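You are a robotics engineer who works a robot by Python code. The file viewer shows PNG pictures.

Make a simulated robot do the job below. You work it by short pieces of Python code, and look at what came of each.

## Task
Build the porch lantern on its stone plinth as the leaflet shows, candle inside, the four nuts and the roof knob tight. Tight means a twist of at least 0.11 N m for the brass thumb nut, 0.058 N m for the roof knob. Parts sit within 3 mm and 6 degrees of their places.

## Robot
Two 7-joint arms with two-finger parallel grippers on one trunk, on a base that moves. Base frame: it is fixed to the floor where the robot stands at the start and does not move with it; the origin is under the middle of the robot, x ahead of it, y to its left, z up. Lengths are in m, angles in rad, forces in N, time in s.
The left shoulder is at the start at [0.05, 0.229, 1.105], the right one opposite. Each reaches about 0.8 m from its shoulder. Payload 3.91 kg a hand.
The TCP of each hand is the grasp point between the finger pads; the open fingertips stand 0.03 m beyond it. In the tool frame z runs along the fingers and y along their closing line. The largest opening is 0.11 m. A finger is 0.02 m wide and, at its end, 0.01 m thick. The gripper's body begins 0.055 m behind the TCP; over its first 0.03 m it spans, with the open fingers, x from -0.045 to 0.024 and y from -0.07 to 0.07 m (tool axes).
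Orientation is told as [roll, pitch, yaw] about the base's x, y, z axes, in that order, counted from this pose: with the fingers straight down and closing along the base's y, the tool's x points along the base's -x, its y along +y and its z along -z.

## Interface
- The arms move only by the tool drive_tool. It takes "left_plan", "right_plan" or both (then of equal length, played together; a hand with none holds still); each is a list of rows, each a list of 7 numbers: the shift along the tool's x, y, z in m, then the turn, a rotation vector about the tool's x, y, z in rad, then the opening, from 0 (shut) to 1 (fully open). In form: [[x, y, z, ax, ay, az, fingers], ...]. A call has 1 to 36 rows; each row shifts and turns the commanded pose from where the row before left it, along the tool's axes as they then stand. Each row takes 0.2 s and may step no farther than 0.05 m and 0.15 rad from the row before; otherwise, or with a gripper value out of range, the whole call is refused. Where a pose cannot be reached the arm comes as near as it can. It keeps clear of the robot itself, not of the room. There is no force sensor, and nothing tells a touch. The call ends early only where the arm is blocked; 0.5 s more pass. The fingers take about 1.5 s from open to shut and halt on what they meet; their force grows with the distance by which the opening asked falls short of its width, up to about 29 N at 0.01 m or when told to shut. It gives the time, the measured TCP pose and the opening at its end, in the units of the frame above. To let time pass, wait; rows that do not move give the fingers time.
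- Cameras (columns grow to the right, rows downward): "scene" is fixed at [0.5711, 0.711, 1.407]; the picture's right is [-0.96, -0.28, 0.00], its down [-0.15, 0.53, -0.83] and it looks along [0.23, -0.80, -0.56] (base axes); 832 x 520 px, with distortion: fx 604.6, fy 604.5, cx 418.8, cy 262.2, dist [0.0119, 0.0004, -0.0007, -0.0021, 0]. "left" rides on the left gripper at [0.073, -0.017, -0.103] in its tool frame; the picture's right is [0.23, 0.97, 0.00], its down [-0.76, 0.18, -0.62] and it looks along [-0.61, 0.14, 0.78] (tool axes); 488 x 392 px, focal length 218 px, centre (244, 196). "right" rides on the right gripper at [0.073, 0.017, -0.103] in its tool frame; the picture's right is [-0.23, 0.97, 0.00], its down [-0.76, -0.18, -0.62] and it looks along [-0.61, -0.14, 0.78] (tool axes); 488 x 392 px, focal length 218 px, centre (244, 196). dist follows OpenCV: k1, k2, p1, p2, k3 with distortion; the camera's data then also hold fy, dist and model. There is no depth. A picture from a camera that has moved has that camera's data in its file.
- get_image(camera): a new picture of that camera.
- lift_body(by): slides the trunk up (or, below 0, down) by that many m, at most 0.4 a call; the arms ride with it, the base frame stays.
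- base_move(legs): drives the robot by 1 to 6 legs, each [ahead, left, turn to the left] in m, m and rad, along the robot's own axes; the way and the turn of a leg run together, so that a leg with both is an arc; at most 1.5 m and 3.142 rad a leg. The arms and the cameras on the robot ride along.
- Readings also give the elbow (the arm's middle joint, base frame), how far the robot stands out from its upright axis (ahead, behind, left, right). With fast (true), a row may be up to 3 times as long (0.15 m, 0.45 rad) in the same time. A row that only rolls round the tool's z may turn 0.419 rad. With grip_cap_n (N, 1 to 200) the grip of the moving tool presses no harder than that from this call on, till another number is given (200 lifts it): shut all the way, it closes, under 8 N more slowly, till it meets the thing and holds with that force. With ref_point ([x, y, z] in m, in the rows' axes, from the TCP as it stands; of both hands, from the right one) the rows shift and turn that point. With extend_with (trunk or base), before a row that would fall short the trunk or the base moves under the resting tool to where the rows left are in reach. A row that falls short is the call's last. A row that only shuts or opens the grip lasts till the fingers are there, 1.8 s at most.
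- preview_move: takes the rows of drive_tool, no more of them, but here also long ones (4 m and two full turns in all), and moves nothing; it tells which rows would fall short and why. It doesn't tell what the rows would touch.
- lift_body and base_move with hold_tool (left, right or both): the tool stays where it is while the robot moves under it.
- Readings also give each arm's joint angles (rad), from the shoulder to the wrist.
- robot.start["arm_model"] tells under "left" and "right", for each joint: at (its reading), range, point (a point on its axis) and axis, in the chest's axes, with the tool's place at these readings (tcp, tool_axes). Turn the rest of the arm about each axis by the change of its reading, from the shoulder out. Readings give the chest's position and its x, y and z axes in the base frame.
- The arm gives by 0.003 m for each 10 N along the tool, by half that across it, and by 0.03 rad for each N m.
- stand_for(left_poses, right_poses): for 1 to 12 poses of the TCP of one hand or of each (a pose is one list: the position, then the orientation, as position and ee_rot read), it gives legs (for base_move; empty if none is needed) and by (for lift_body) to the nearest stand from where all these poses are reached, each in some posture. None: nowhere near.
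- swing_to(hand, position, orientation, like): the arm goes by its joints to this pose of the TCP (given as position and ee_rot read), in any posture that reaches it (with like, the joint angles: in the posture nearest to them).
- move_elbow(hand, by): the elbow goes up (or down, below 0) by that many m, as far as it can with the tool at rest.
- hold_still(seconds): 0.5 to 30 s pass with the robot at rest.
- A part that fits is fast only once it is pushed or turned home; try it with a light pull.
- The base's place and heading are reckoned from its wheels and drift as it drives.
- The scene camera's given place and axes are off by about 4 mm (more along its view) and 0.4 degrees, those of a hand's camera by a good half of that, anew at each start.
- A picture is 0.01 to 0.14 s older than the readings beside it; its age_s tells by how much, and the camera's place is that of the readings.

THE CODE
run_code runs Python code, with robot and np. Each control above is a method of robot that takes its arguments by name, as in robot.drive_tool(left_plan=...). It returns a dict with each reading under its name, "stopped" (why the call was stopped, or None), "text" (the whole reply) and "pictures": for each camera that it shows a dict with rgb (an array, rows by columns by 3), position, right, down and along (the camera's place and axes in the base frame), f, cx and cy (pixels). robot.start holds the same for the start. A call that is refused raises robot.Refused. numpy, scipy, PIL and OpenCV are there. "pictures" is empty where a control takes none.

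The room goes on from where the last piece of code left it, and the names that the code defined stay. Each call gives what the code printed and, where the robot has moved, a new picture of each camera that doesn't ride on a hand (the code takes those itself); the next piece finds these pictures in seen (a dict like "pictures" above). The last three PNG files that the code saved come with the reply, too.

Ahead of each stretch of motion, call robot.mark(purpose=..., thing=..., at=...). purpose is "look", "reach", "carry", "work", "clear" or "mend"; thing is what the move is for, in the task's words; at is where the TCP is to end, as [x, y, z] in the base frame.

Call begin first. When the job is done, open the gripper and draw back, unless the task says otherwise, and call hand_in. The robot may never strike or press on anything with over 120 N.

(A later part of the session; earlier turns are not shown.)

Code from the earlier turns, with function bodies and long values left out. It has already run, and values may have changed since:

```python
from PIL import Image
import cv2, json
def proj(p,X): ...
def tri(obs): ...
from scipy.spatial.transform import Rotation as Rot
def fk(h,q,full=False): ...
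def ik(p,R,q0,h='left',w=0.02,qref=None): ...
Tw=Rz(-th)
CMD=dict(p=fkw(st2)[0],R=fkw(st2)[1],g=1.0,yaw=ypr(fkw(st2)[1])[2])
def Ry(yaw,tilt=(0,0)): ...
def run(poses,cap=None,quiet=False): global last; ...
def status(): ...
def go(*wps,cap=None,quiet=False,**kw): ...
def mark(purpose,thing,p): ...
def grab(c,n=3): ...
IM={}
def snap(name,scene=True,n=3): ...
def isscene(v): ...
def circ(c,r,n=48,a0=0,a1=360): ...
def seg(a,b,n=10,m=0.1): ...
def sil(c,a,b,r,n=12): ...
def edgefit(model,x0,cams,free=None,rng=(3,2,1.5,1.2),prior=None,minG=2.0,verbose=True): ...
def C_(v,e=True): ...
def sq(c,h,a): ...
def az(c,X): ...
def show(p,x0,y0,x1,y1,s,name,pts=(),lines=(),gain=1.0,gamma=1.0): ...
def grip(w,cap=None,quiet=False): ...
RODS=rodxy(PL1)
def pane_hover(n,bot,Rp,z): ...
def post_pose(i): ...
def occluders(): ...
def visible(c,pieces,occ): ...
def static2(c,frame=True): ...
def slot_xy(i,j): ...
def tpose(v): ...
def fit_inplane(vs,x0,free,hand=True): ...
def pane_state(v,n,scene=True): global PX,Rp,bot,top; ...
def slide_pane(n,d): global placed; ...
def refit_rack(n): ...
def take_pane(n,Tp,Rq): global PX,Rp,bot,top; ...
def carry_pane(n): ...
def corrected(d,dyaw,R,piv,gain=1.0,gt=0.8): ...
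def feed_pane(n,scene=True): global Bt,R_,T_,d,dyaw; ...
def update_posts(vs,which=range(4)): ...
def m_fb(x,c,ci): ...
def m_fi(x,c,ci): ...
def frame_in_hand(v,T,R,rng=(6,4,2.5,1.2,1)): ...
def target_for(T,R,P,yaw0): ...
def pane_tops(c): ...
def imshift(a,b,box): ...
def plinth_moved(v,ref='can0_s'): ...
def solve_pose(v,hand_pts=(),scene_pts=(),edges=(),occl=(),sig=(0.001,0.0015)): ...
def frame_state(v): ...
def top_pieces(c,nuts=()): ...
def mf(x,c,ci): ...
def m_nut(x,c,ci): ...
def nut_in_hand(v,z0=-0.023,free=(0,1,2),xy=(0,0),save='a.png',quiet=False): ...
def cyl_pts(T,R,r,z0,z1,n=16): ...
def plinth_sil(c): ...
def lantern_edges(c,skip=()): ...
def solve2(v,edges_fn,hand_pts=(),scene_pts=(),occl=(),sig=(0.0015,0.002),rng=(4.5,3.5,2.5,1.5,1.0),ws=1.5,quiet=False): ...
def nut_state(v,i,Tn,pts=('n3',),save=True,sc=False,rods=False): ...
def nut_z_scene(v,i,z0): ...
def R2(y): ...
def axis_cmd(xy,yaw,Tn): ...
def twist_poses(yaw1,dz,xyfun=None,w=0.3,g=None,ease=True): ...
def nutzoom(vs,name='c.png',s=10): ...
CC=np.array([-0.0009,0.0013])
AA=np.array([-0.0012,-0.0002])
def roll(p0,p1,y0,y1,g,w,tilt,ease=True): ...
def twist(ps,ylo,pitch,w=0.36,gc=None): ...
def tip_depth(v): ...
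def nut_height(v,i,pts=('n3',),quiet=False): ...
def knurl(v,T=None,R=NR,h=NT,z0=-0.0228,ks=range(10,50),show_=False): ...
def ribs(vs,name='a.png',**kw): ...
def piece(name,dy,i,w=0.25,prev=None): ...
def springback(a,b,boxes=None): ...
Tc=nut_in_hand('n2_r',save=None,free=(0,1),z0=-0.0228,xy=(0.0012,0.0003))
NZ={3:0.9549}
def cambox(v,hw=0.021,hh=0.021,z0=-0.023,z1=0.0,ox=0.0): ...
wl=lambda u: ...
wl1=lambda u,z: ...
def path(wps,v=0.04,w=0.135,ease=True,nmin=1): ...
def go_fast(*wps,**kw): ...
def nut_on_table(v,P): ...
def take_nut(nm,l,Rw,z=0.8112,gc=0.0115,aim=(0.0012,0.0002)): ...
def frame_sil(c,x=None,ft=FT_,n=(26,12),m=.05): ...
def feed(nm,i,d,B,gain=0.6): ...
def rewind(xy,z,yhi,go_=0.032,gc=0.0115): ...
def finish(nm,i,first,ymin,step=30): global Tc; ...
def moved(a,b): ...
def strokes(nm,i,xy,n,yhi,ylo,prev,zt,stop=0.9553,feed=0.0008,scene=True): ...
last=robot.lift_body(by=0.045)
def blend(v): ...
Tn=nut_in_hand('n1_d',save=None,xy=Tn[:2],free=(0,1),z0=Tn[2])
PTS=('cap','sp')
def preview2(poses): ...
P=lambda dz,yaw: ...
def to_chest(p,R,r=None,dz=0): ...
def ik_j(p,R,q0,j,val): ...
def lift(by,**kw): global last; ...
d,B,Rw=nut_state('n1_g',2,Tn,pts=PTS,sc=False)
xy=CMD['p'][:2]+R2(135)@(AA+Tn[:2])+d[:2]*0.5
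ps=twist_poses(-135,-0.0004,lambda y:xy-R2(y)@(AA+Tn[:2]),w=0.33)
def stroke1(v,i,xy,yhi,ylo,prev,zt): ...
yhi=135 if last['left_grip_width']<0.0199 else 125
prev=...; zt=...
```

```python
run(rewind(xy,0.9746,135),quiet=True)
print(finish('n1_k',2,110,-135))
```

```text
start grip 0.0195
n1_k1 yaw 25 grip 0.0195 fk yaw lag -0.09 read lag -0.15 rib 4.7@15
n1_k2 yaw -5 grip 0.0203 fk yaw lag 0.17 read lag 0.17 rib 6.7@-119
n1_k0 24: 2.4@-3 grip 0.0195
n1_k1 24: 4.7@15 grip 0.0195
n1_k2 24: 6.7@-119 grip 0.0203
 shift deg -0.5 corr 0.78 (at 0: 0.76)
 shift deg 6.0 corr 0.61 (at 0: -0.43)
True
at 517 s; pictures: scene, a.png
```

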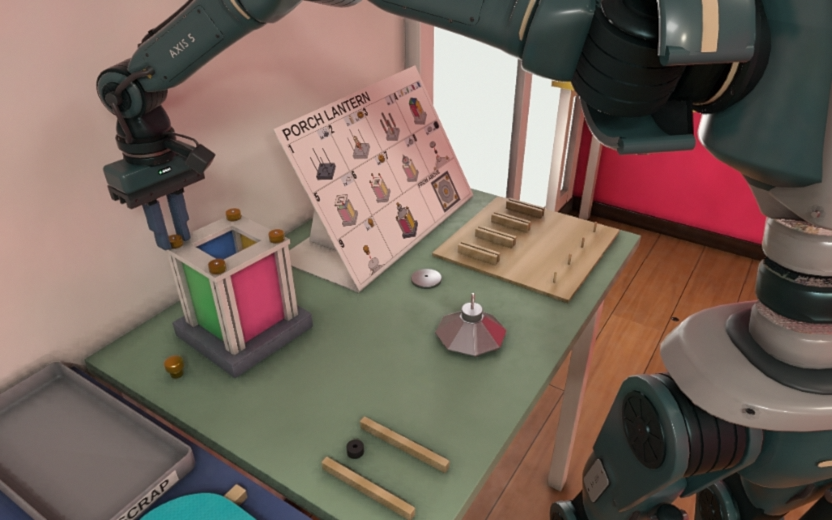

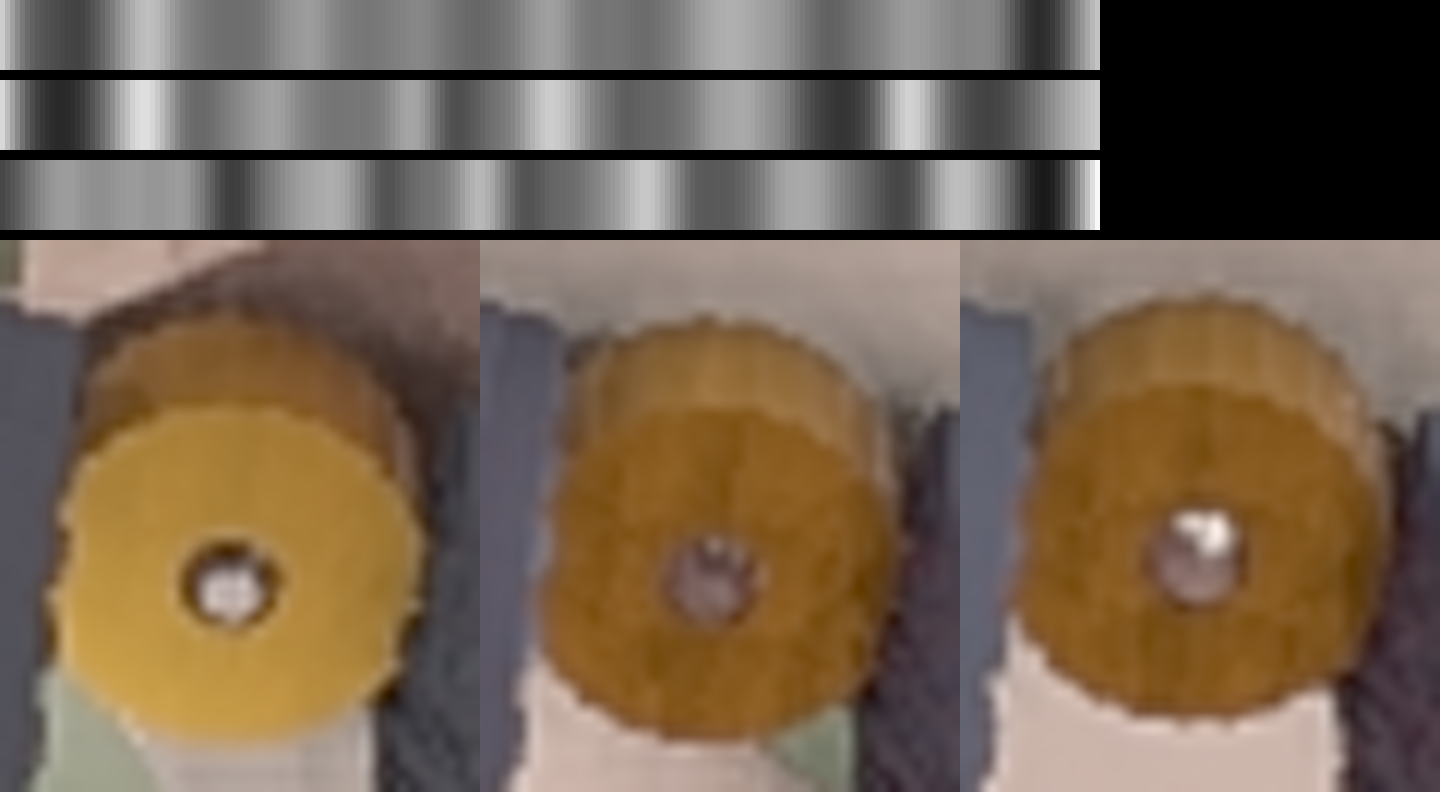

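```python
piece('n1_k3',16,2,w=0.15); ribs(['n1_k1','n1_k2','n1_k3'],T=Tc); nut_height('n1_k3',2,PTS)
IM['n1_k3_s']=grab('scene',5); moved('n4_a_s','n1_k3_s'); status()
cs=C_('n1_k3_s'); show(cs,425,280,520,365,10,'b.png')
out=[]
for v in('n3_a','n2_a','mid1'):
    if v!='mid1': blend(v)
    c=C_(v); q=proj(c,[0.672,0.18,0.815]); print(v,q); out.append(show(c,q[0]-75,q[1]-65,q[0]+75,q[1]+65,3,None))
Image.fromarray(np.hstack(out)).save('c.png')
```

```text
n1_k3 yaw -21 grip 0.0209 fk yaw lag -0.23 read lag -0.16 rib 4.3@-135
n1_k1 24: 4.7@15 grip 0.0195
n1_k2 24: 6.7@-119 grip 0.0203
n1_k3 24: 4.3@-135 grip 0.0209
 shift deg 6.0 corr 0.61 (at 0: -0.43)
 shift deg 1.0 corr 0.66 (at 0: 0.63)
n1_k3 nut top 955.38 mm xy [ 0.02 -0.05] hand-nut 24.5 yaw true-cmd -0.28 tcp true-cmd [0.7 0.3 5.7]
n4_a_s n1_k3_s (-0.08,0.05) (-0.18,0.10) (-0.03,-0.03) (0.15,1.32) (0.57,3.49)
t517.8 cmd [1.0296 0.4107 0.9743] yaw -21.0 | fk-cmd mm [ 0.9 -0.6  5.9] rot [-0.25 -0.05 -0.23] | read-cmd [ 1.2 -0.8  6. ] | grip 0.0209 zc 1.263 q [-1.16  2.22 -0.63  0.86 -2.79 -0.99 -0.74]
n3_a [401.1641 226.809 ]
n2_a [406.4636 239.5152]
mid1 [328.9028  35.1819]
at 518 s; pictures: scene, a.png, b.png, c.png
```

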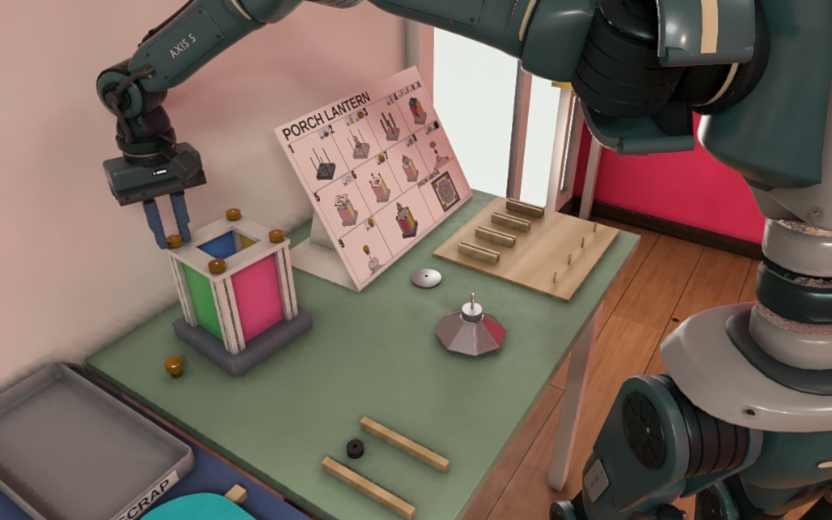

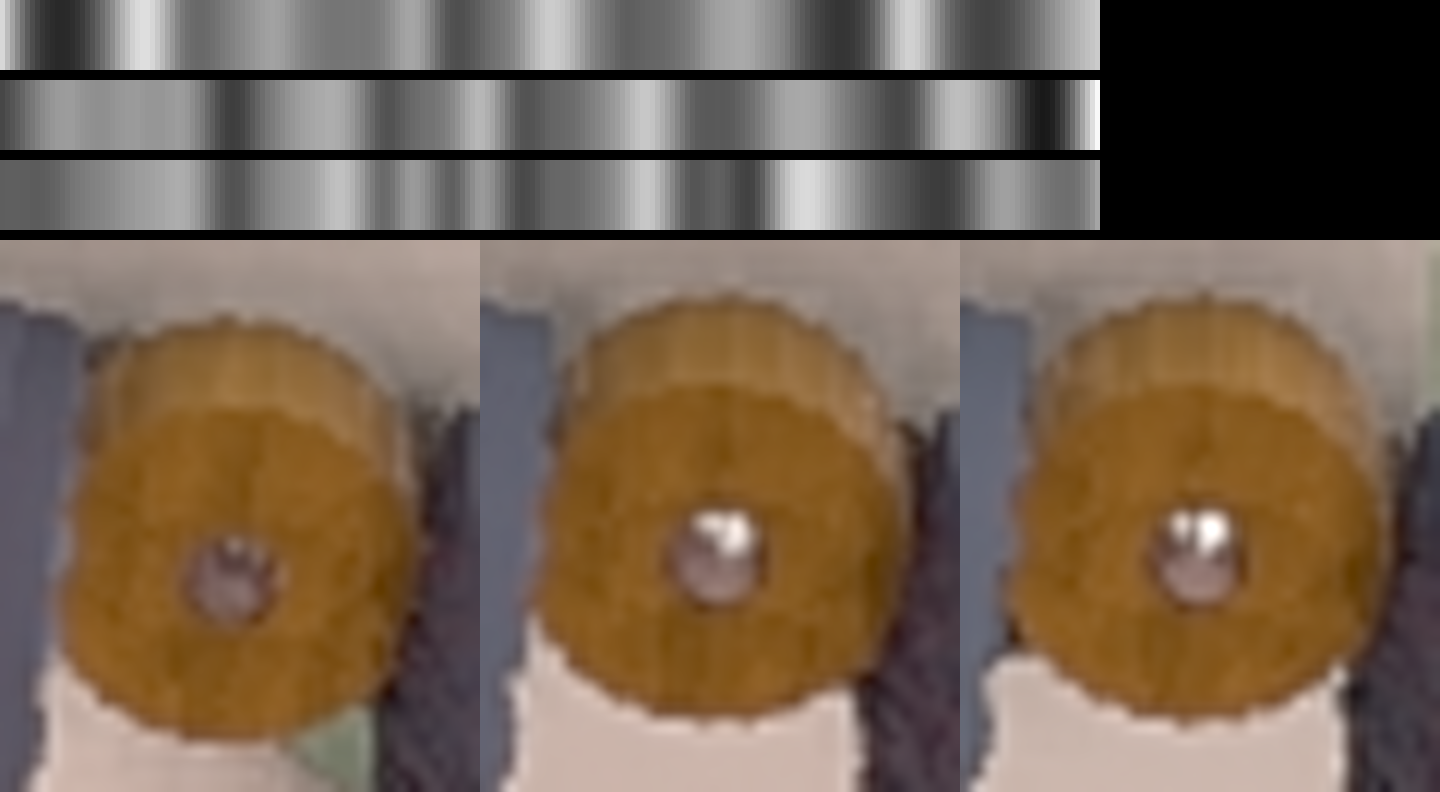

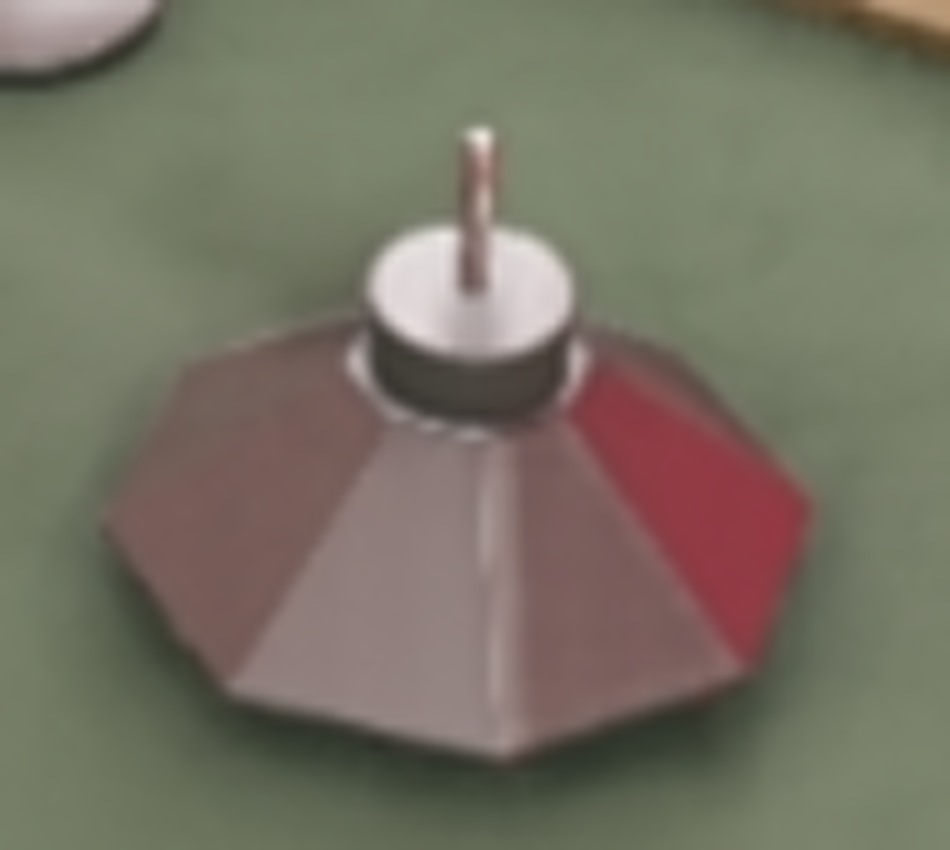

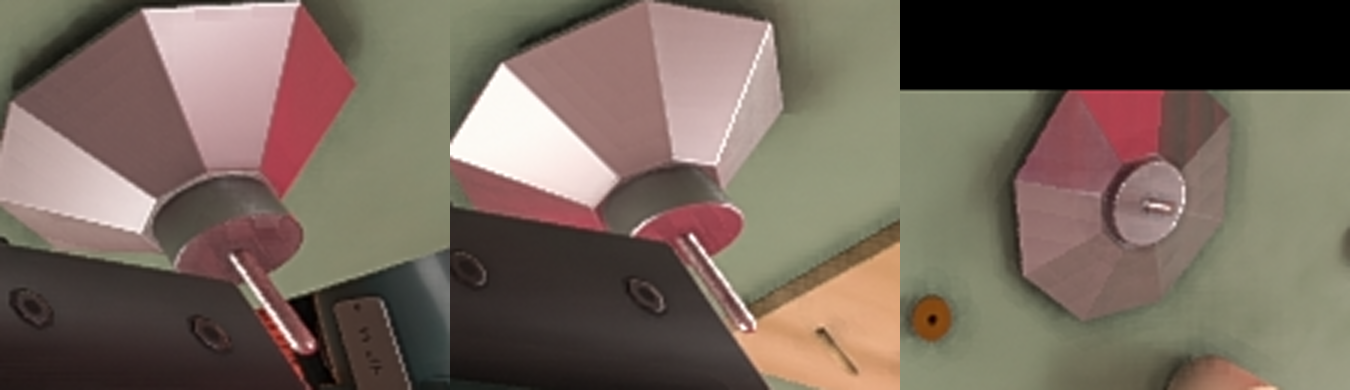

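```python
DONE_N=[3,1,0,2]; NZ[2]=0.955
def octv(c0,z,r,yaw): a=yaw+np.radians(22.5+45*np.arange(9)); return np.c_[c0[0]+r*np.cos(a),c0[1]+r*np.sin(a),np.full(9,z)]
def m_roof(x,c,ci):
    # u v zrim yaw Rrim zc Rc Rn zn zs
    O=octv(x,x[2],x[4],x[3]); Tp=octv(x,x[5],x[6],x[3]); cp=c['position']; L=[]; vis=[]
    for k in range(8):
        n=np.cross(O[k+1]-O[k],Tp[k]-O[k]); n/=np.linalg.norm(n); w=cp-O[k]; vis.append(n@w/np.linalg.norm(w)>0.08)
    if 'vis' not in c: c['vis']=vis
    vis=c['vis']
    for k in range(8):
        if vis[k]: L.append(seg(O[k],O[k+1],8,.12))
        if vis[k] or vis[k-1]: L.append(seg(O[k],O[k]+(Tp[k]-O[k])*0.75,7,.1))
    L.append(circ([x[0],x[1],x[8]],x[7],24))
    L+=sil(c,np.array([x[0],x[1],x[8]+0.006]),np.array([x[0],x[1],x[9]-0.003]),0.0024,6)
    a=az(c,x[:3]); L.append(circ([x[0],x[1],x[9]-0.0008],0.0022,5,a+140,a+220))
    return L
cs=C_('n1_k3_s')
tipA=tri([cs,C_('n3_a')],[(425+47.8-0.5,280+13.7-0.5),(401-75+305/3-0.3,227-65+345/3-0.3)]) if False else None
x0=np.array([0.672,0.18,0.787,np.radians(12),0.057,0.818,0.018,0.015,0.83,0.86])
cams=[C_('n1_k3_s'),C_('n3_a'),C_('n2_a'),C_('mid1')]
def showroof(x,cams,name='a.png'):
    out=[]
    for ci,c in enumerate(cams):
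        q=proj(c,[x[0],x[1],x[2]+0.025]); r=45 if c['rgb'].shape[1]>800 else 75
        out.append(cv2.resize(show(c,q[0]-r,q[1]-r,q[0]+r,q[1]+r,round(600/r/2),None,lines=m_roof(x,c,ci)),(600,600)))
    if len(out)==4: out=[np.vstack(out[:2]),np.vstack(out[2:])]
    Image.fromarray(np.hstack(out)).save(name)
showroof(x0,cams)
```

```text
at 518 s; pictures: a.png
```

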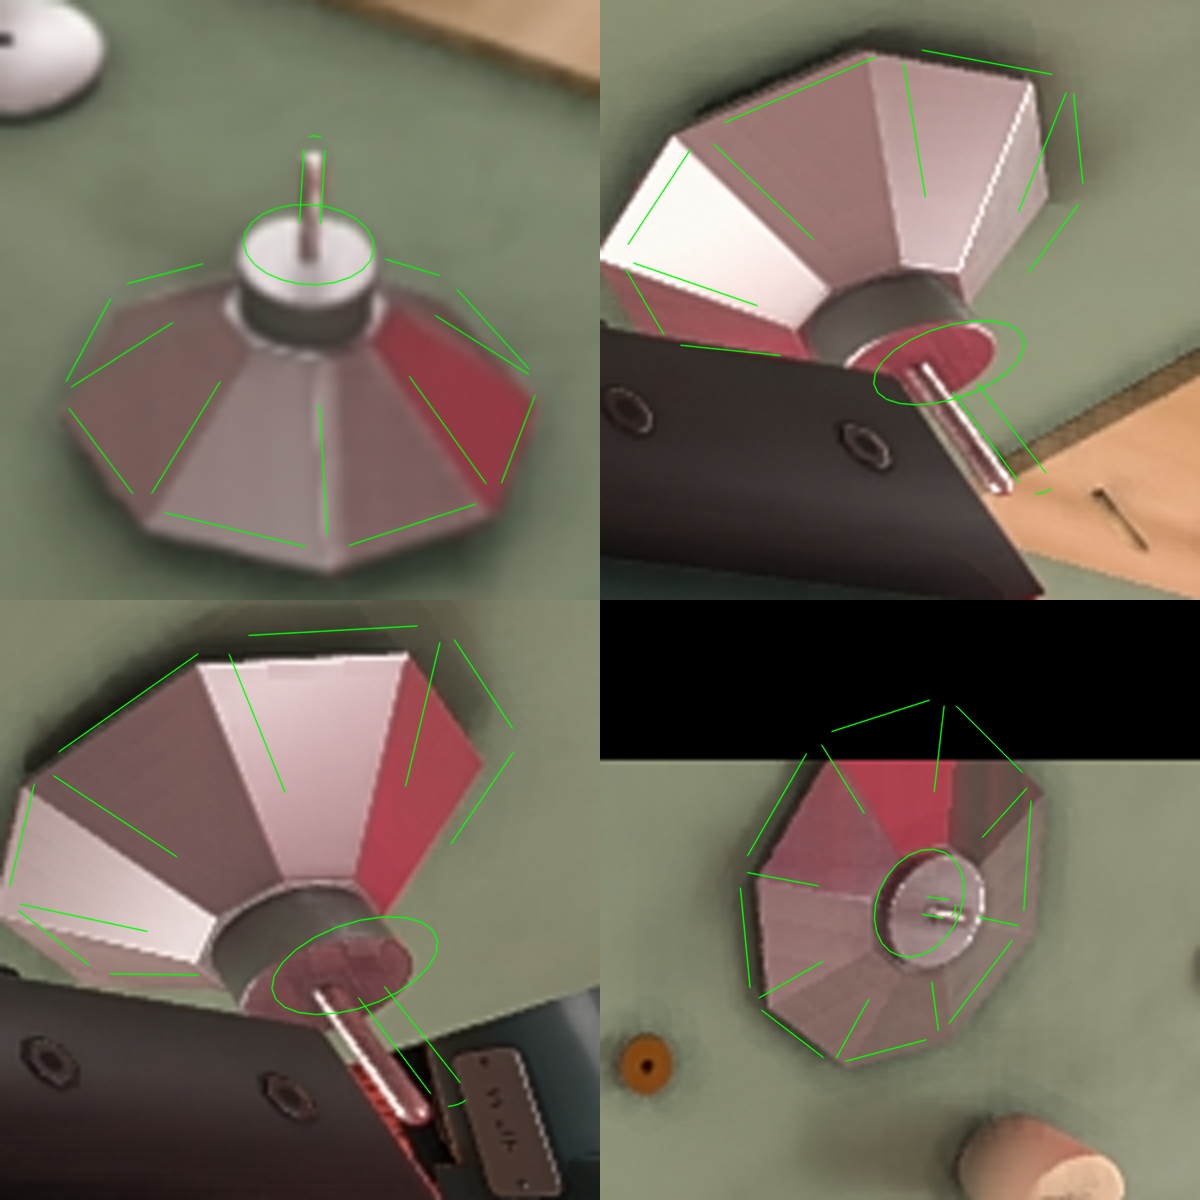

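```python
x1=x0+np.array([-0.002,0.0048,-0.0005,0,0.0005,0,0,0.0005,-0.0005,0])
for c in cams: c.pop('vis',None)
x1=edgefit(m_roof,x1,cams,free=[0,1,2,3,4,8,9],rng=(4,3,2))
for c in cams: c.pop('vis',None)
RF=edgefit(m_roof,x1,cams,free=[0,1,2,3,4,6,7,8,9],rng=(2,1.5,1.2,1))
print(np.degrees(RF[3]),RF[4]*np.cos(np.radians(22.5)))
showroof(RF,cams)
show(C_('S0'),300,150,480,290,7,'b.png') if False else None
show(IM['n1_k3_s'],320,140,480,290,8,'b.png')
```

```text
fit [ 0.6689  0.1861  0.7862  0.2129  0.0559  0.818   0.018   0.0155  0.8304 -0.767 ] n,med [(110, 0.17), (86, 0.32), (86, 0.25), (126, 0.26)]
fit [ 0.6688  0.1861  0.7864  0.2126  0.056   0.818   0.017   0.0159  0.8303 -0.7669] n,med [(112, 0.14), (85, 0.23), (81, 0.25), (120, 0.25)]
12.17907690415643 0.0517350828726808
at 518 s; pictures: a.png, b.png
```

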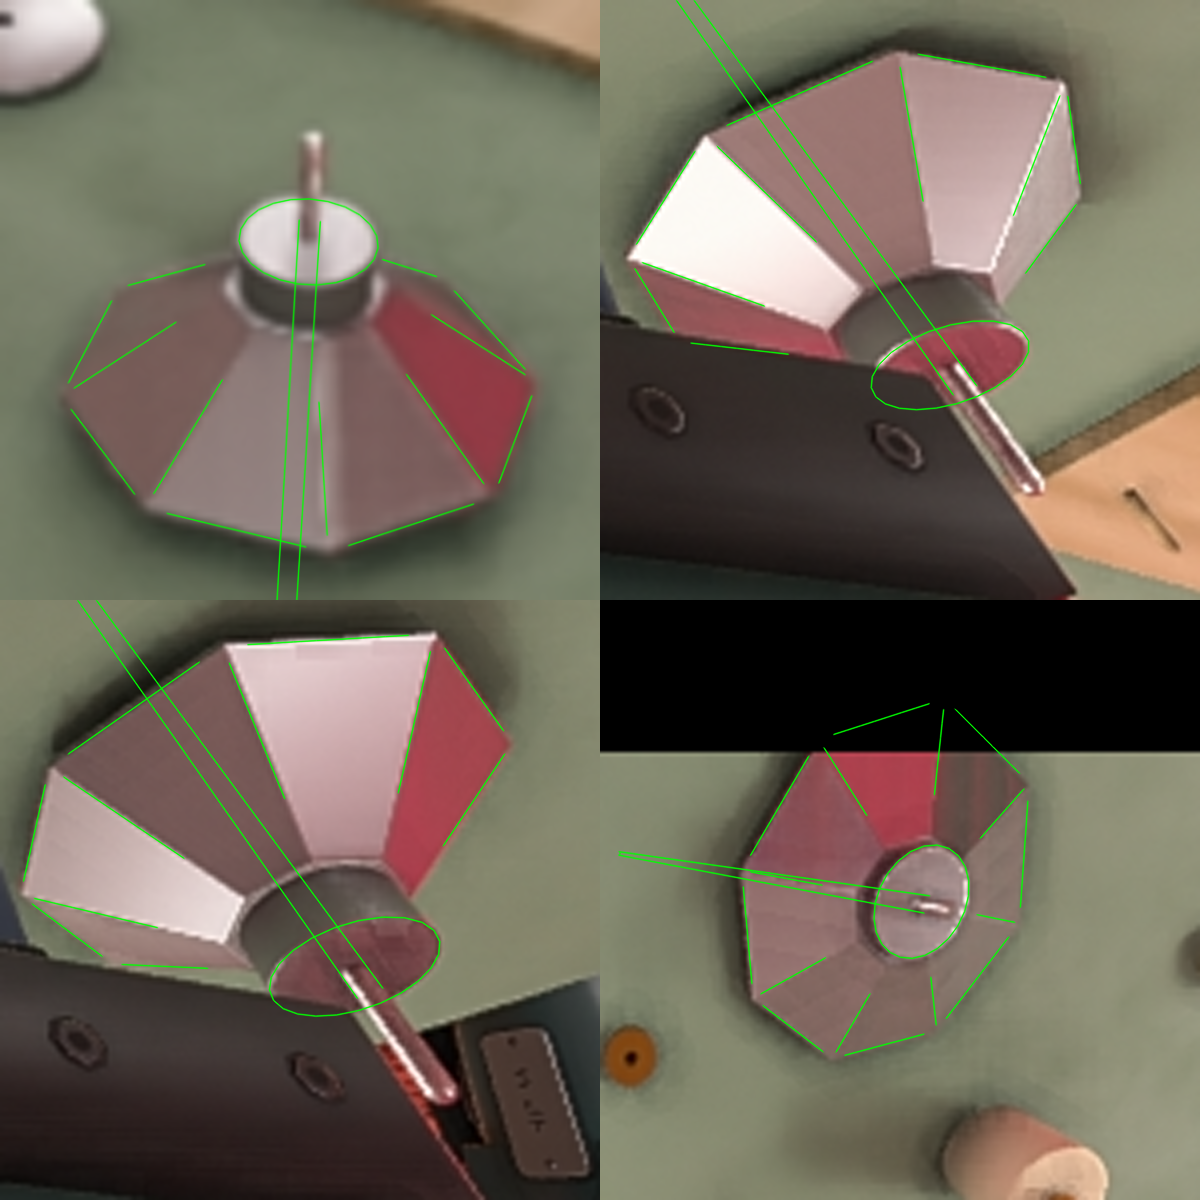

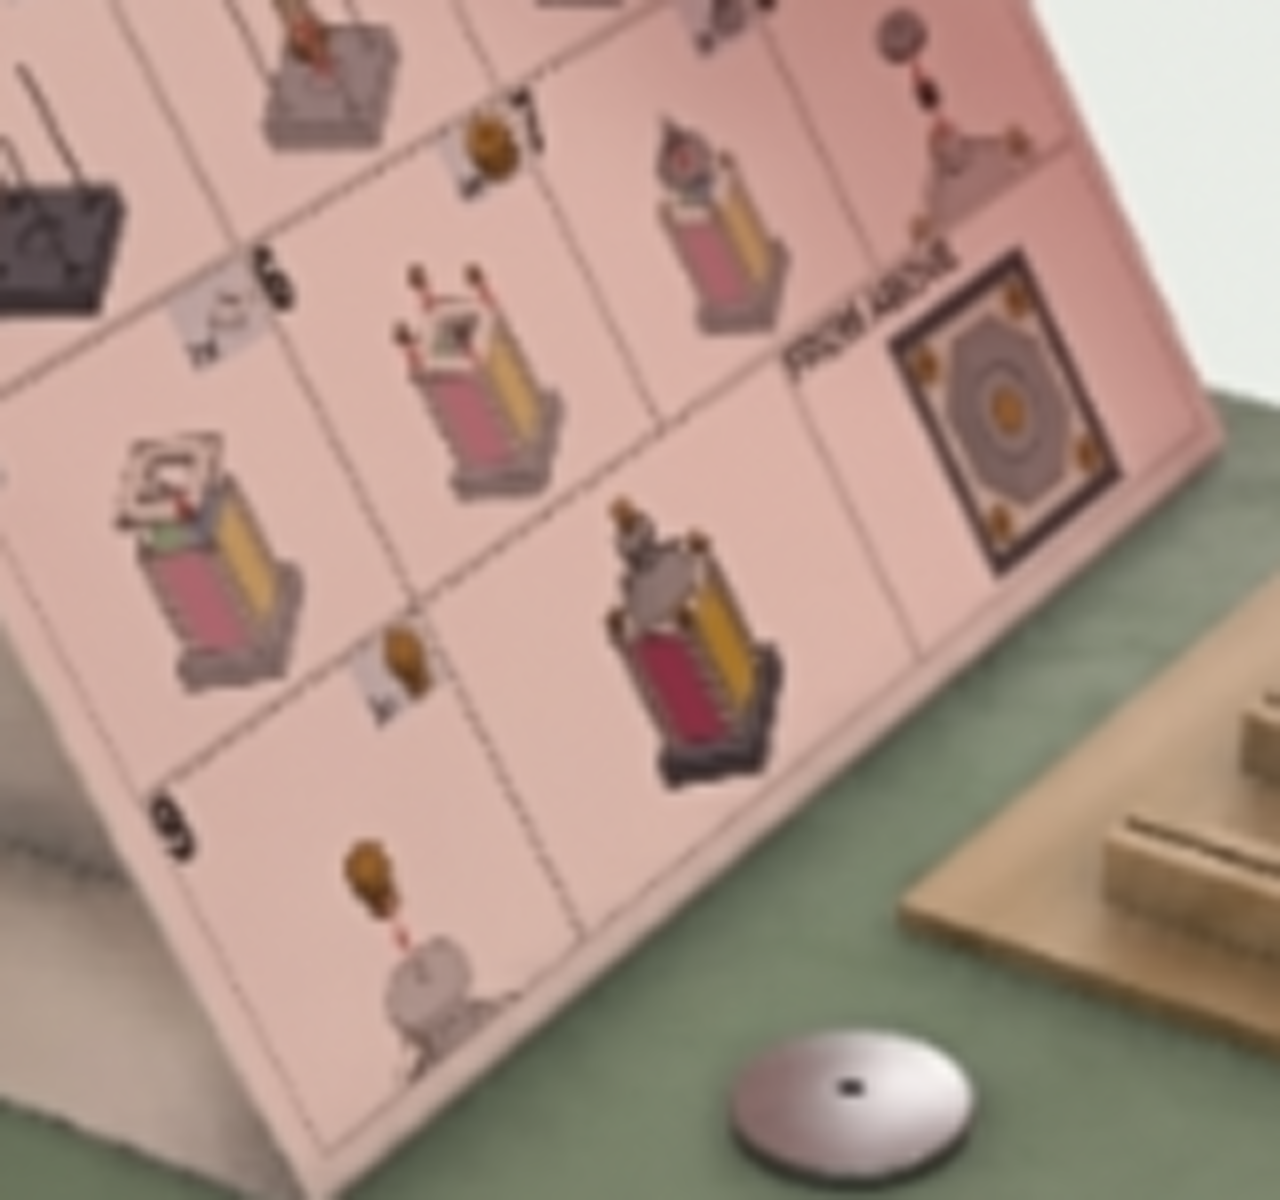

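```python
RF[9]=0.8605
IM['roofS']=grab('scene',12); cs=C_('n1_k3_s'); cs2=dict(cs); cs2['rgb']=IM['roofS']['rgb']
def spig(yaw,z=0.7787,h=0.034): return np.array(sq(np.r_[RF[:2],z],h,yaw))
q=proj(cs,RF[:3])
A=show(cs2,q[0]-42,q[1]-14,q[0]+42,q[1]+34,14,None,gain=1.6,gamma=0.7)
B_=show(cs2,q[0]-42,q[1]-14,q[0]+42,q[1]+34,14,None,gain=1.6,gamma=0.7,lines=[spig(RF[3]),(spig(RF[3]+np.pi/4),1)])
Image.fromarray(np.vstack([A,B_])).save('a.png')
out=[]
for v in('n2_a','n3_a','n2_b','n3_c'):
    blend(v); c=C_(v); q=proj(c,RF[:3])
    out.append(np.hstack([show(c,q[0]-70,q[1]-45,q[0]+70,q[1]+15,5,None,gain=1.8,gamma=0.6),show(c,q[0]-70,q[1]-45,q[0]+70,q[1]+15,5,None,gain=1.8,gamma=0.6,lines=[spig(RF[3]),(spig(RF[3]+np.pi/4),1)])]))
Image.fromarray(np.vstack(out)).save('b.png')
```

```text
at 518 s; pictures: a.png, b.png
```

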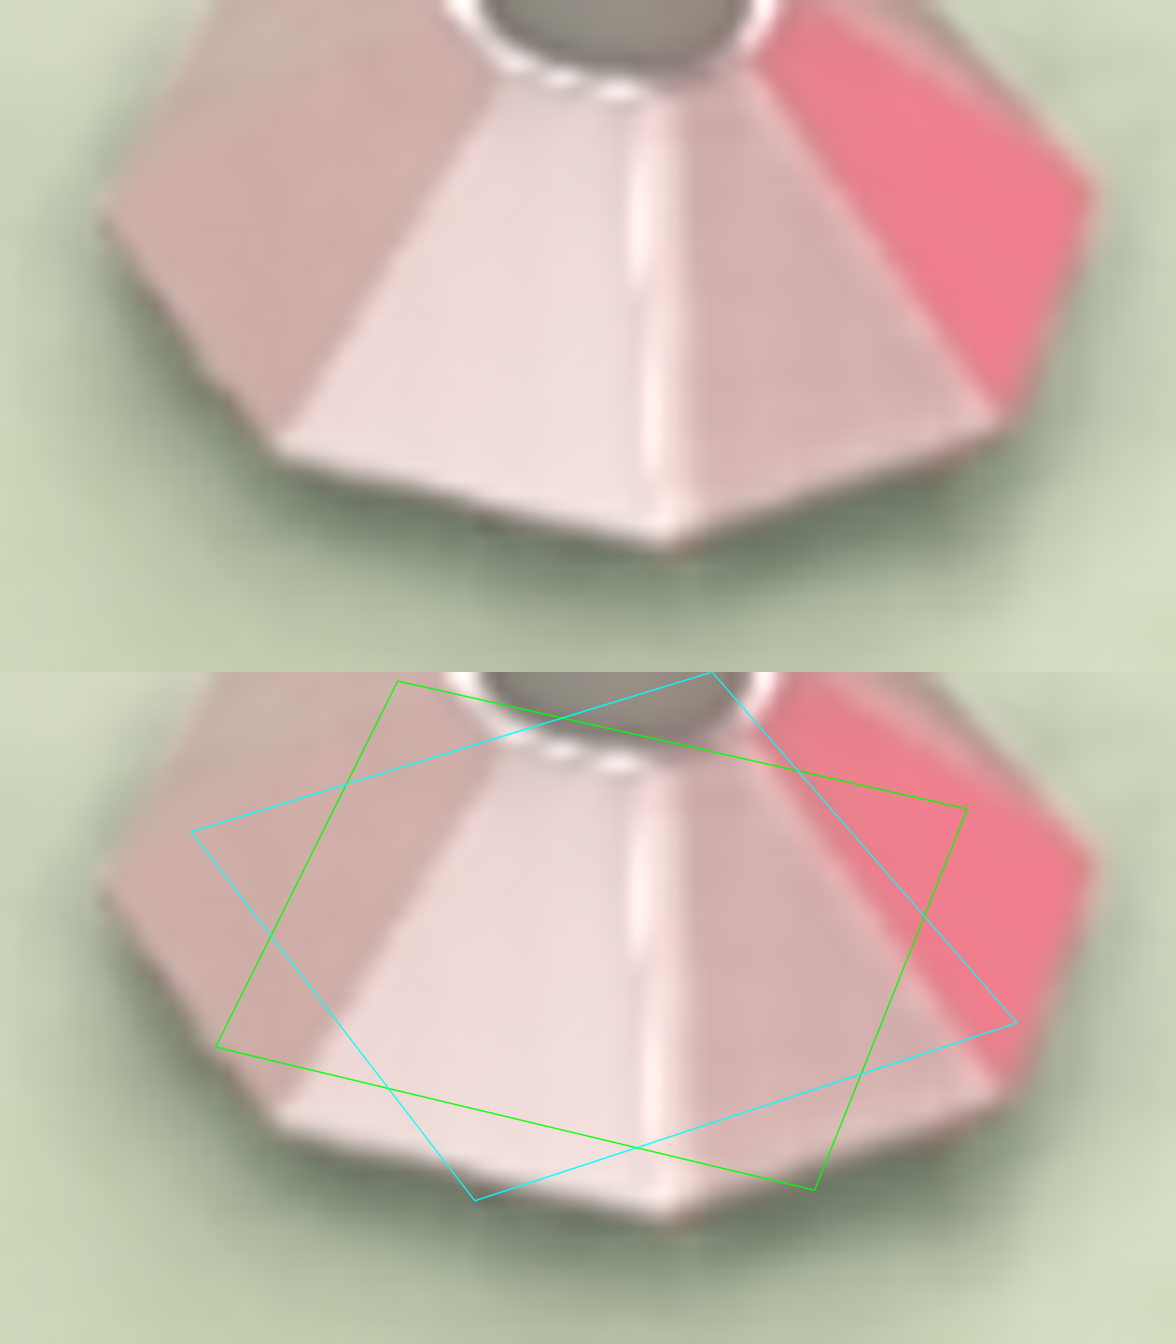

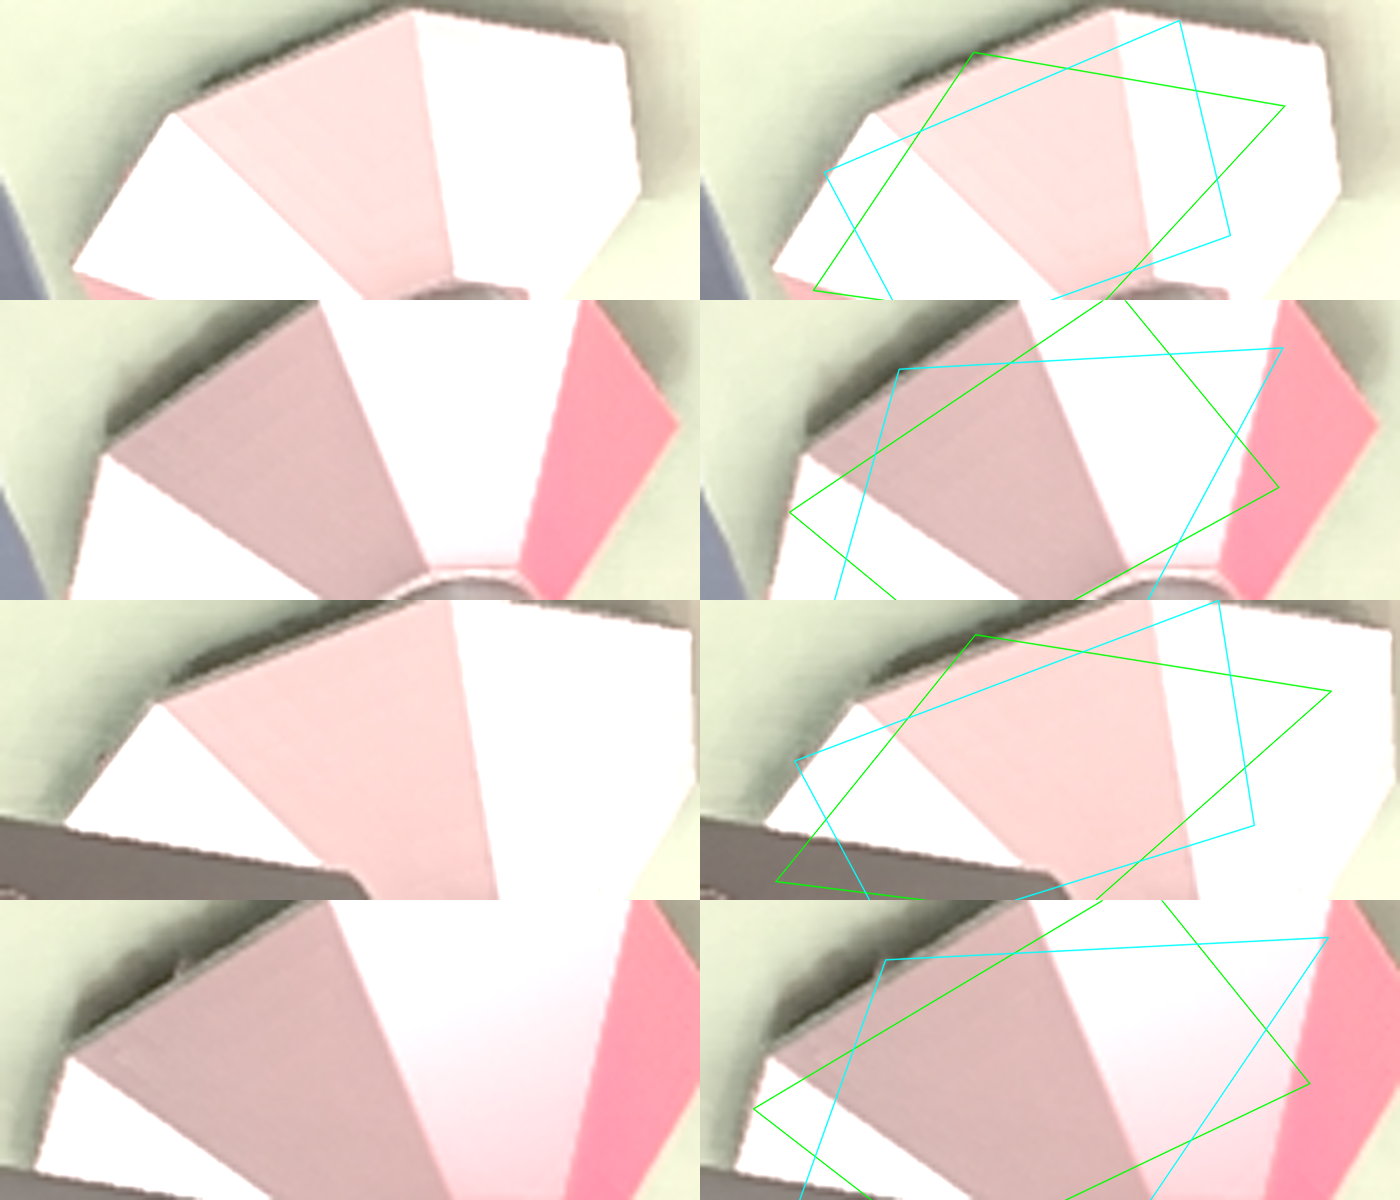

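```python
S1=spig(RF[3]+np.pi/4)[:4]; S0_=spig(RF[3])[:4]
def best(c,S): 
    w=c['position'][:2]-RF[:2]; return S[np.argmax((S[:,:2]-RF[:2])@w)]
rows=[]
for S in(S1,S0_):
    out=[]
    for v in('n2_b','n2_c','n3_c','n4_c','n1_c'):
        blend(v); c=C_(v); P=best(c,S); q=proj(c,P)
        if not(0<q[0]<488 and 0<q[1]<392): out.append(np.zeros((280,280,3),np.uint8)); continue
        out.append(show(c,round(q[0])-14,round(q[1])-14,round(q[0])+14,round(q[1])+14,10,None,gain=1.5,gamma=0.7,pts=[P]))
    rows.append(np.hstack(out))
Image.fromarray(np.vstack(rows)).save('a.png')
print(np.round(S1,4))
# the leaflet's step 7 from the best picture of it
cands=[]
for v in IM:
    if isscene(v) or 'tp' not in IM[v]: continue
    try: c=C_(v)
    except Exception: continue
    X=np.array([0.965,-0.06,0.925]); w=X-c['position']
    if w@c['along']<0.05: continue
    q=proj(c,X)
    if 15<q[0]<473 and 15<q[1]<300 and not c['mask'][int(q[1]),int(q[0])]: cands.append((round(w@c['along'],3),v,np.round(q)))
print(sorted(cands,key=lambda k:k[0])[:10])
```

```text
[[0.6587 0.2331 0.7787]
 [0.6218 0.176  0.7787]
 [0.679  0.1391 0.7787]
 [0.7158 0.1963 0.7787]]
[(np.float64(0.257), 'mid1', array([28., 92.]))]
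at 518 s; pictures: a.png
```

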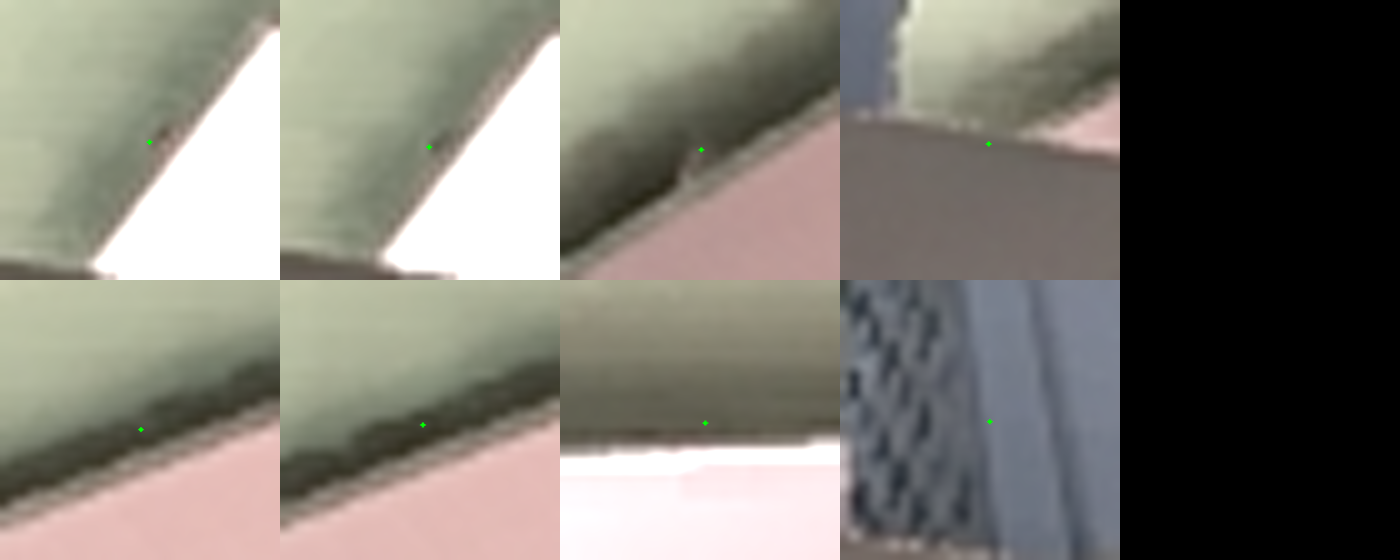

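```python
def arm_pts(q,r=None):
    r=last if r is None else r; Rc=Rot.from_matrix(np.array(r['chest axes']).T).as_matrix(); W=lambda p:Tw@(np.array(r['chest position'])+Rc@p)
    p,R,pts=fk('left',np.array(q),True); return W(p),Tw@Rc@R,W(pts[3]),W(pts[5]),W(p+R@[0.085,-0.017,-0.112])
def solveq(p,yaw,q0,j1=None):
    pc,Rc=to_chest(np.array(p,float),Ry(yaw))
    if j1 is None: q,e1,e2=ik(pc,Rc,np.array(q0,float)); return q,e1
    return ik_j(pc,Rc,np.array(q0,float),0,j1)
goal=(RF[0],RF[1],0.905)
for j1 in(0.2,0.4,0.6,0.8,1.0):
    q,e=solveq(goal,102.2,[0.6,1.3,-1.3,2.2,-2.3,1.1,0.4],j1); q2,e2=solveq((RF[0],RF[1],0.85),102.2,q,j1); print(np.round(q,2),'%.0e'%e,np.round(arm_pts(q)[2],2),np.round(q2,2))
qs,e=solveq((0.86,0.36,1.03),20,last['left_joint angles']); print('start',np.round(qs,2),e)
qg,e=solveq(goal,102.2,[0.6,1.3,-1.3,2.2,-2.3,1.1,0.4],0.7)
for s in np.linspace(0,1,11):
    p,R,el,wr,cm=arm_pts(qs+(qg-qs)*s); print('%.1f'%s,'tcp',np.round(p,3),'tilt %.0f'%np.degrees(np.arccos(-R[2,2])),'elbow',np.round(el,2),'wrist',np.round(wr,2),'cam',np.round(cm,2))
```

```text
[ 0.2   1.4  -0.86  2.36 -2.18  1.26  0.48] 1e-19 [0.73 0.46 1.2 ] [ 0.2   1.3  -0.99  2.22 -2.31  1.18  0.47]
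[ 0.4   1.42 -1.08  2.36 -2.18  1.22  0.51] 3e-26 [0.73 0.46 1.21] [ 0.4   1.32 -1.21  2.22 -2.3   1.14  0.51]
[ 0.6   1.43 -1.29  2.36 -2.17  1.2   0.52] 4e-29 [0.74 0.45 1.21] [ 0.6   1.34 -1.43  2.22 -2.29  1.1   0.55]
[ 0.8   1.44 -1.5   2.36 -2.17  1.18  0.54] 3e-22 [0.74 0.45 1.22] [ 0.8   1.34 -1.65  2.22 -2.29  1.06  0.59]
[ 1.    1.44 -1.71  2.36 -2.16  1.15  0.56] 1e-29 [0.74 0.45 1.23] [ 1.    1.33 -1.87  2.22 -2.28  1.02  0.62]
start [-0.53  2.55 -0.94  1.89 -2.84 -0.51 -0.11] 0.0036773857230198727
0.0 tcp [0.861 0.362 1.027] tilt 1 elbow [0.71 0.3  1.47] wrist [0.86 0.37 1.22] cam [0.79 0.32 1.14]
0.1 tcp [0.864 0.37  1.01 ] tilt 9 elbow [0.71 0.35 1.46] wrist [0.84 0.39 1.2 ] cam [0.79 0.32 1.12]
0.2 tcp [0.861 0.373 0.99 ] tilt 14 elbow [0.7  0.39 1.45] wrist [0.82 0.4  1.17] cam [0.79 0.31 1.1 ]
0.3 tcp [0.852 0.37  0.967] tilt 18 elbow [0.7  0.43 1.43] wrist [0.8  0.4  1.15] cam [0.79 0.3  1.08]
0.4 tcp [0.837 0.358 0.943] tilt 19 elbow [0.7  0.45 1.4 ] wrist [0.78 0.38 1.12] cam [0.79 0.29 1.06]
0.5 tcp [0.817 0.339 0.921] tilt 18 elbow [0.7  0.48 1.37] wrist [0.76 0.36 1.1 ] cam [0.79 0.27 1.04]
0.6 tcp [0.792 0.312 0.903] tilt 15 elbow [0.7  0.49 1.34] wrist [0.74 0.33 1.09] cam [0.78 0.24 1.02]
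0.7 tcp [0.763 0.28  0.891] tilt 12 elbow [0.71 0.49 1.3 ] wrist [0.73 0.3  1.08] cam [0.77 0.21 1.01]
0.8 tcp [0.731 0.246 0.887] tilt 8 elbow [0.72 0.49 1.27] wrist [0.71 0.26 1.08] cam [0.75 0.17 1.01]
0.9 tcp [0.699 0.213 0.892] tilt 4 elbow [0.73 0.47 1.24] wrist [0.69 0.22 1.08] cam [0.73 0.14 1.01]
code153:14: RuntimeWarning: invalid value encountered in arccos
  p,R,el,wr,cm=arm_pts(qs+(qg-qs)*s); print('%.1f'%s,'tcp',np.round(p,3),'tilt %.0f'%np.degrees(np.arccos(-R[2,2])),'elbow',np.round(el,2),'wrist',np.round(wr,2),'cam',np.round(cm,2))
1.0 tcp [0.669 0.186 0.905] tilt nan elbow [0.74 0.45 1.22] wrist [0.67 0.19 1.1 ] cam [0.7  0.11 1.02]
at 518 s; pictures: none, as the robot has not moved
```

```python
wps=[dict(dp=[-0.001,0,0.022],v=0.011),dict(p=[0.97,0.40,1.035],yaw=-5),dict(p=[0.875,0.375,1.04],yaw=15,g=0.05)]
preview2(path(wps,v=0.035))
mark('clear','brass thumb nut',[0.875,0.375,1.04])
grip(0.036,quiet=True)
go(*wps,v=0.035)
snap('top1'); 
goal=(RF[0]-CC[0],RF[1]-CC[1],0.925)
qs=np.array(last['left_joint angles']); qg,e=solveq(goal,102.2,[0.6,1.3,-1.3,2.2,-2.3,1.1,0.4],0.7); print(qg)
for s in np.linspace(0,1,11):
    p,R,el,wr,cm=arm_pts(qs+(qg-qs)*s); print('%.1f'%s,'tcp',np.round(p,3),'tip',np.round(p+R[:,2]*0.03,3),'elbow',np.round(el,2),'cam',np.round(cm,2))
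blend('top1'); show(C_('top1'),0,0,488,260,3,'a.png')
```

```text
every row is in reach
t520.7 cmd [0.875 0.375 1.04 ] yaw 15.0 | fk-cmd mm [1.8 2.1 5. ] rot [ 0.09 -0.05 -0.45] | read-cmd [2.3 1.3 4.9] | grip 0.0503 zc 1.263 q [-0.52  2.56 -0.98  1.82 -2.88 -0.59 -0.19]
[ 0.7     1.464  -1.3267  2.396  -2.1094  1.229   0.5182]
0.0 tcp [0.877 0.377 1.045] tip [0.877 0.377 1.015] elbow [0.71 0.3  1.47] cam [0.8  0.34 1.16]
0.1 tcp [0.879 0.382 1.024] tip [0.883 0.379 0.995] elbow [0.7  0.35 1.47] cam [0.8  0.34 1.13]
0.2 tcp [0.876 0.382 1.001] tip [0.882 0.378 0.972] elbow [0.7  0.39 1.45] cam [0.8  0.33 1.11]
0.3 tcp [0.867 0.375 0.977] tip [0.875 0.371 0.949] elbow [0.7  0.42 1.43] cam [0.8  0.31 1.08]
0.4 tcp [0.851 0.361 0.953] tip [0.861 0.357 0.925] elbow [0.7  0.45 1.41] cam [0.8  0.29 1.06]
0.5 tcp [0.83  0.339 0.93 ] tip [0.84  0.335 0.902] elbow [0.7  0.47 1.38] cam [0.79 0.27 1.05]
0.6 tcp [0.804 0.31  0.913] tip [0.812 0.306 0.884] elbow [0.7  0.49 1.35] cam [0.79 0.24 1.03]
0.7 tcp [0.773 0.276 0.903] tip [0.779 0.273 0.874] elbow [0.71 0.49 1.31] cam [0.77 0.2  1.02]
0.8 tcp [0.738 0.241 0.902] tip [0.742 0.239 0.872] elbow [0.71 0.49 1.28] cam [0.75 0.17 1.02]
0.9 tcp [0.703 0.21  0.909] tip [0.705 0.209 0.879] elbow [0.73 0.48 1.25] cam [0.73 0.14 1.03]
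1.0 tcp [0.67  0.185 0.925] tip [0.67  0.185 0.895] elbow [0.74 0.46 1.23] cam [0.7  0.11 1.04]
at 521 s; pictures: scene, a.png
```

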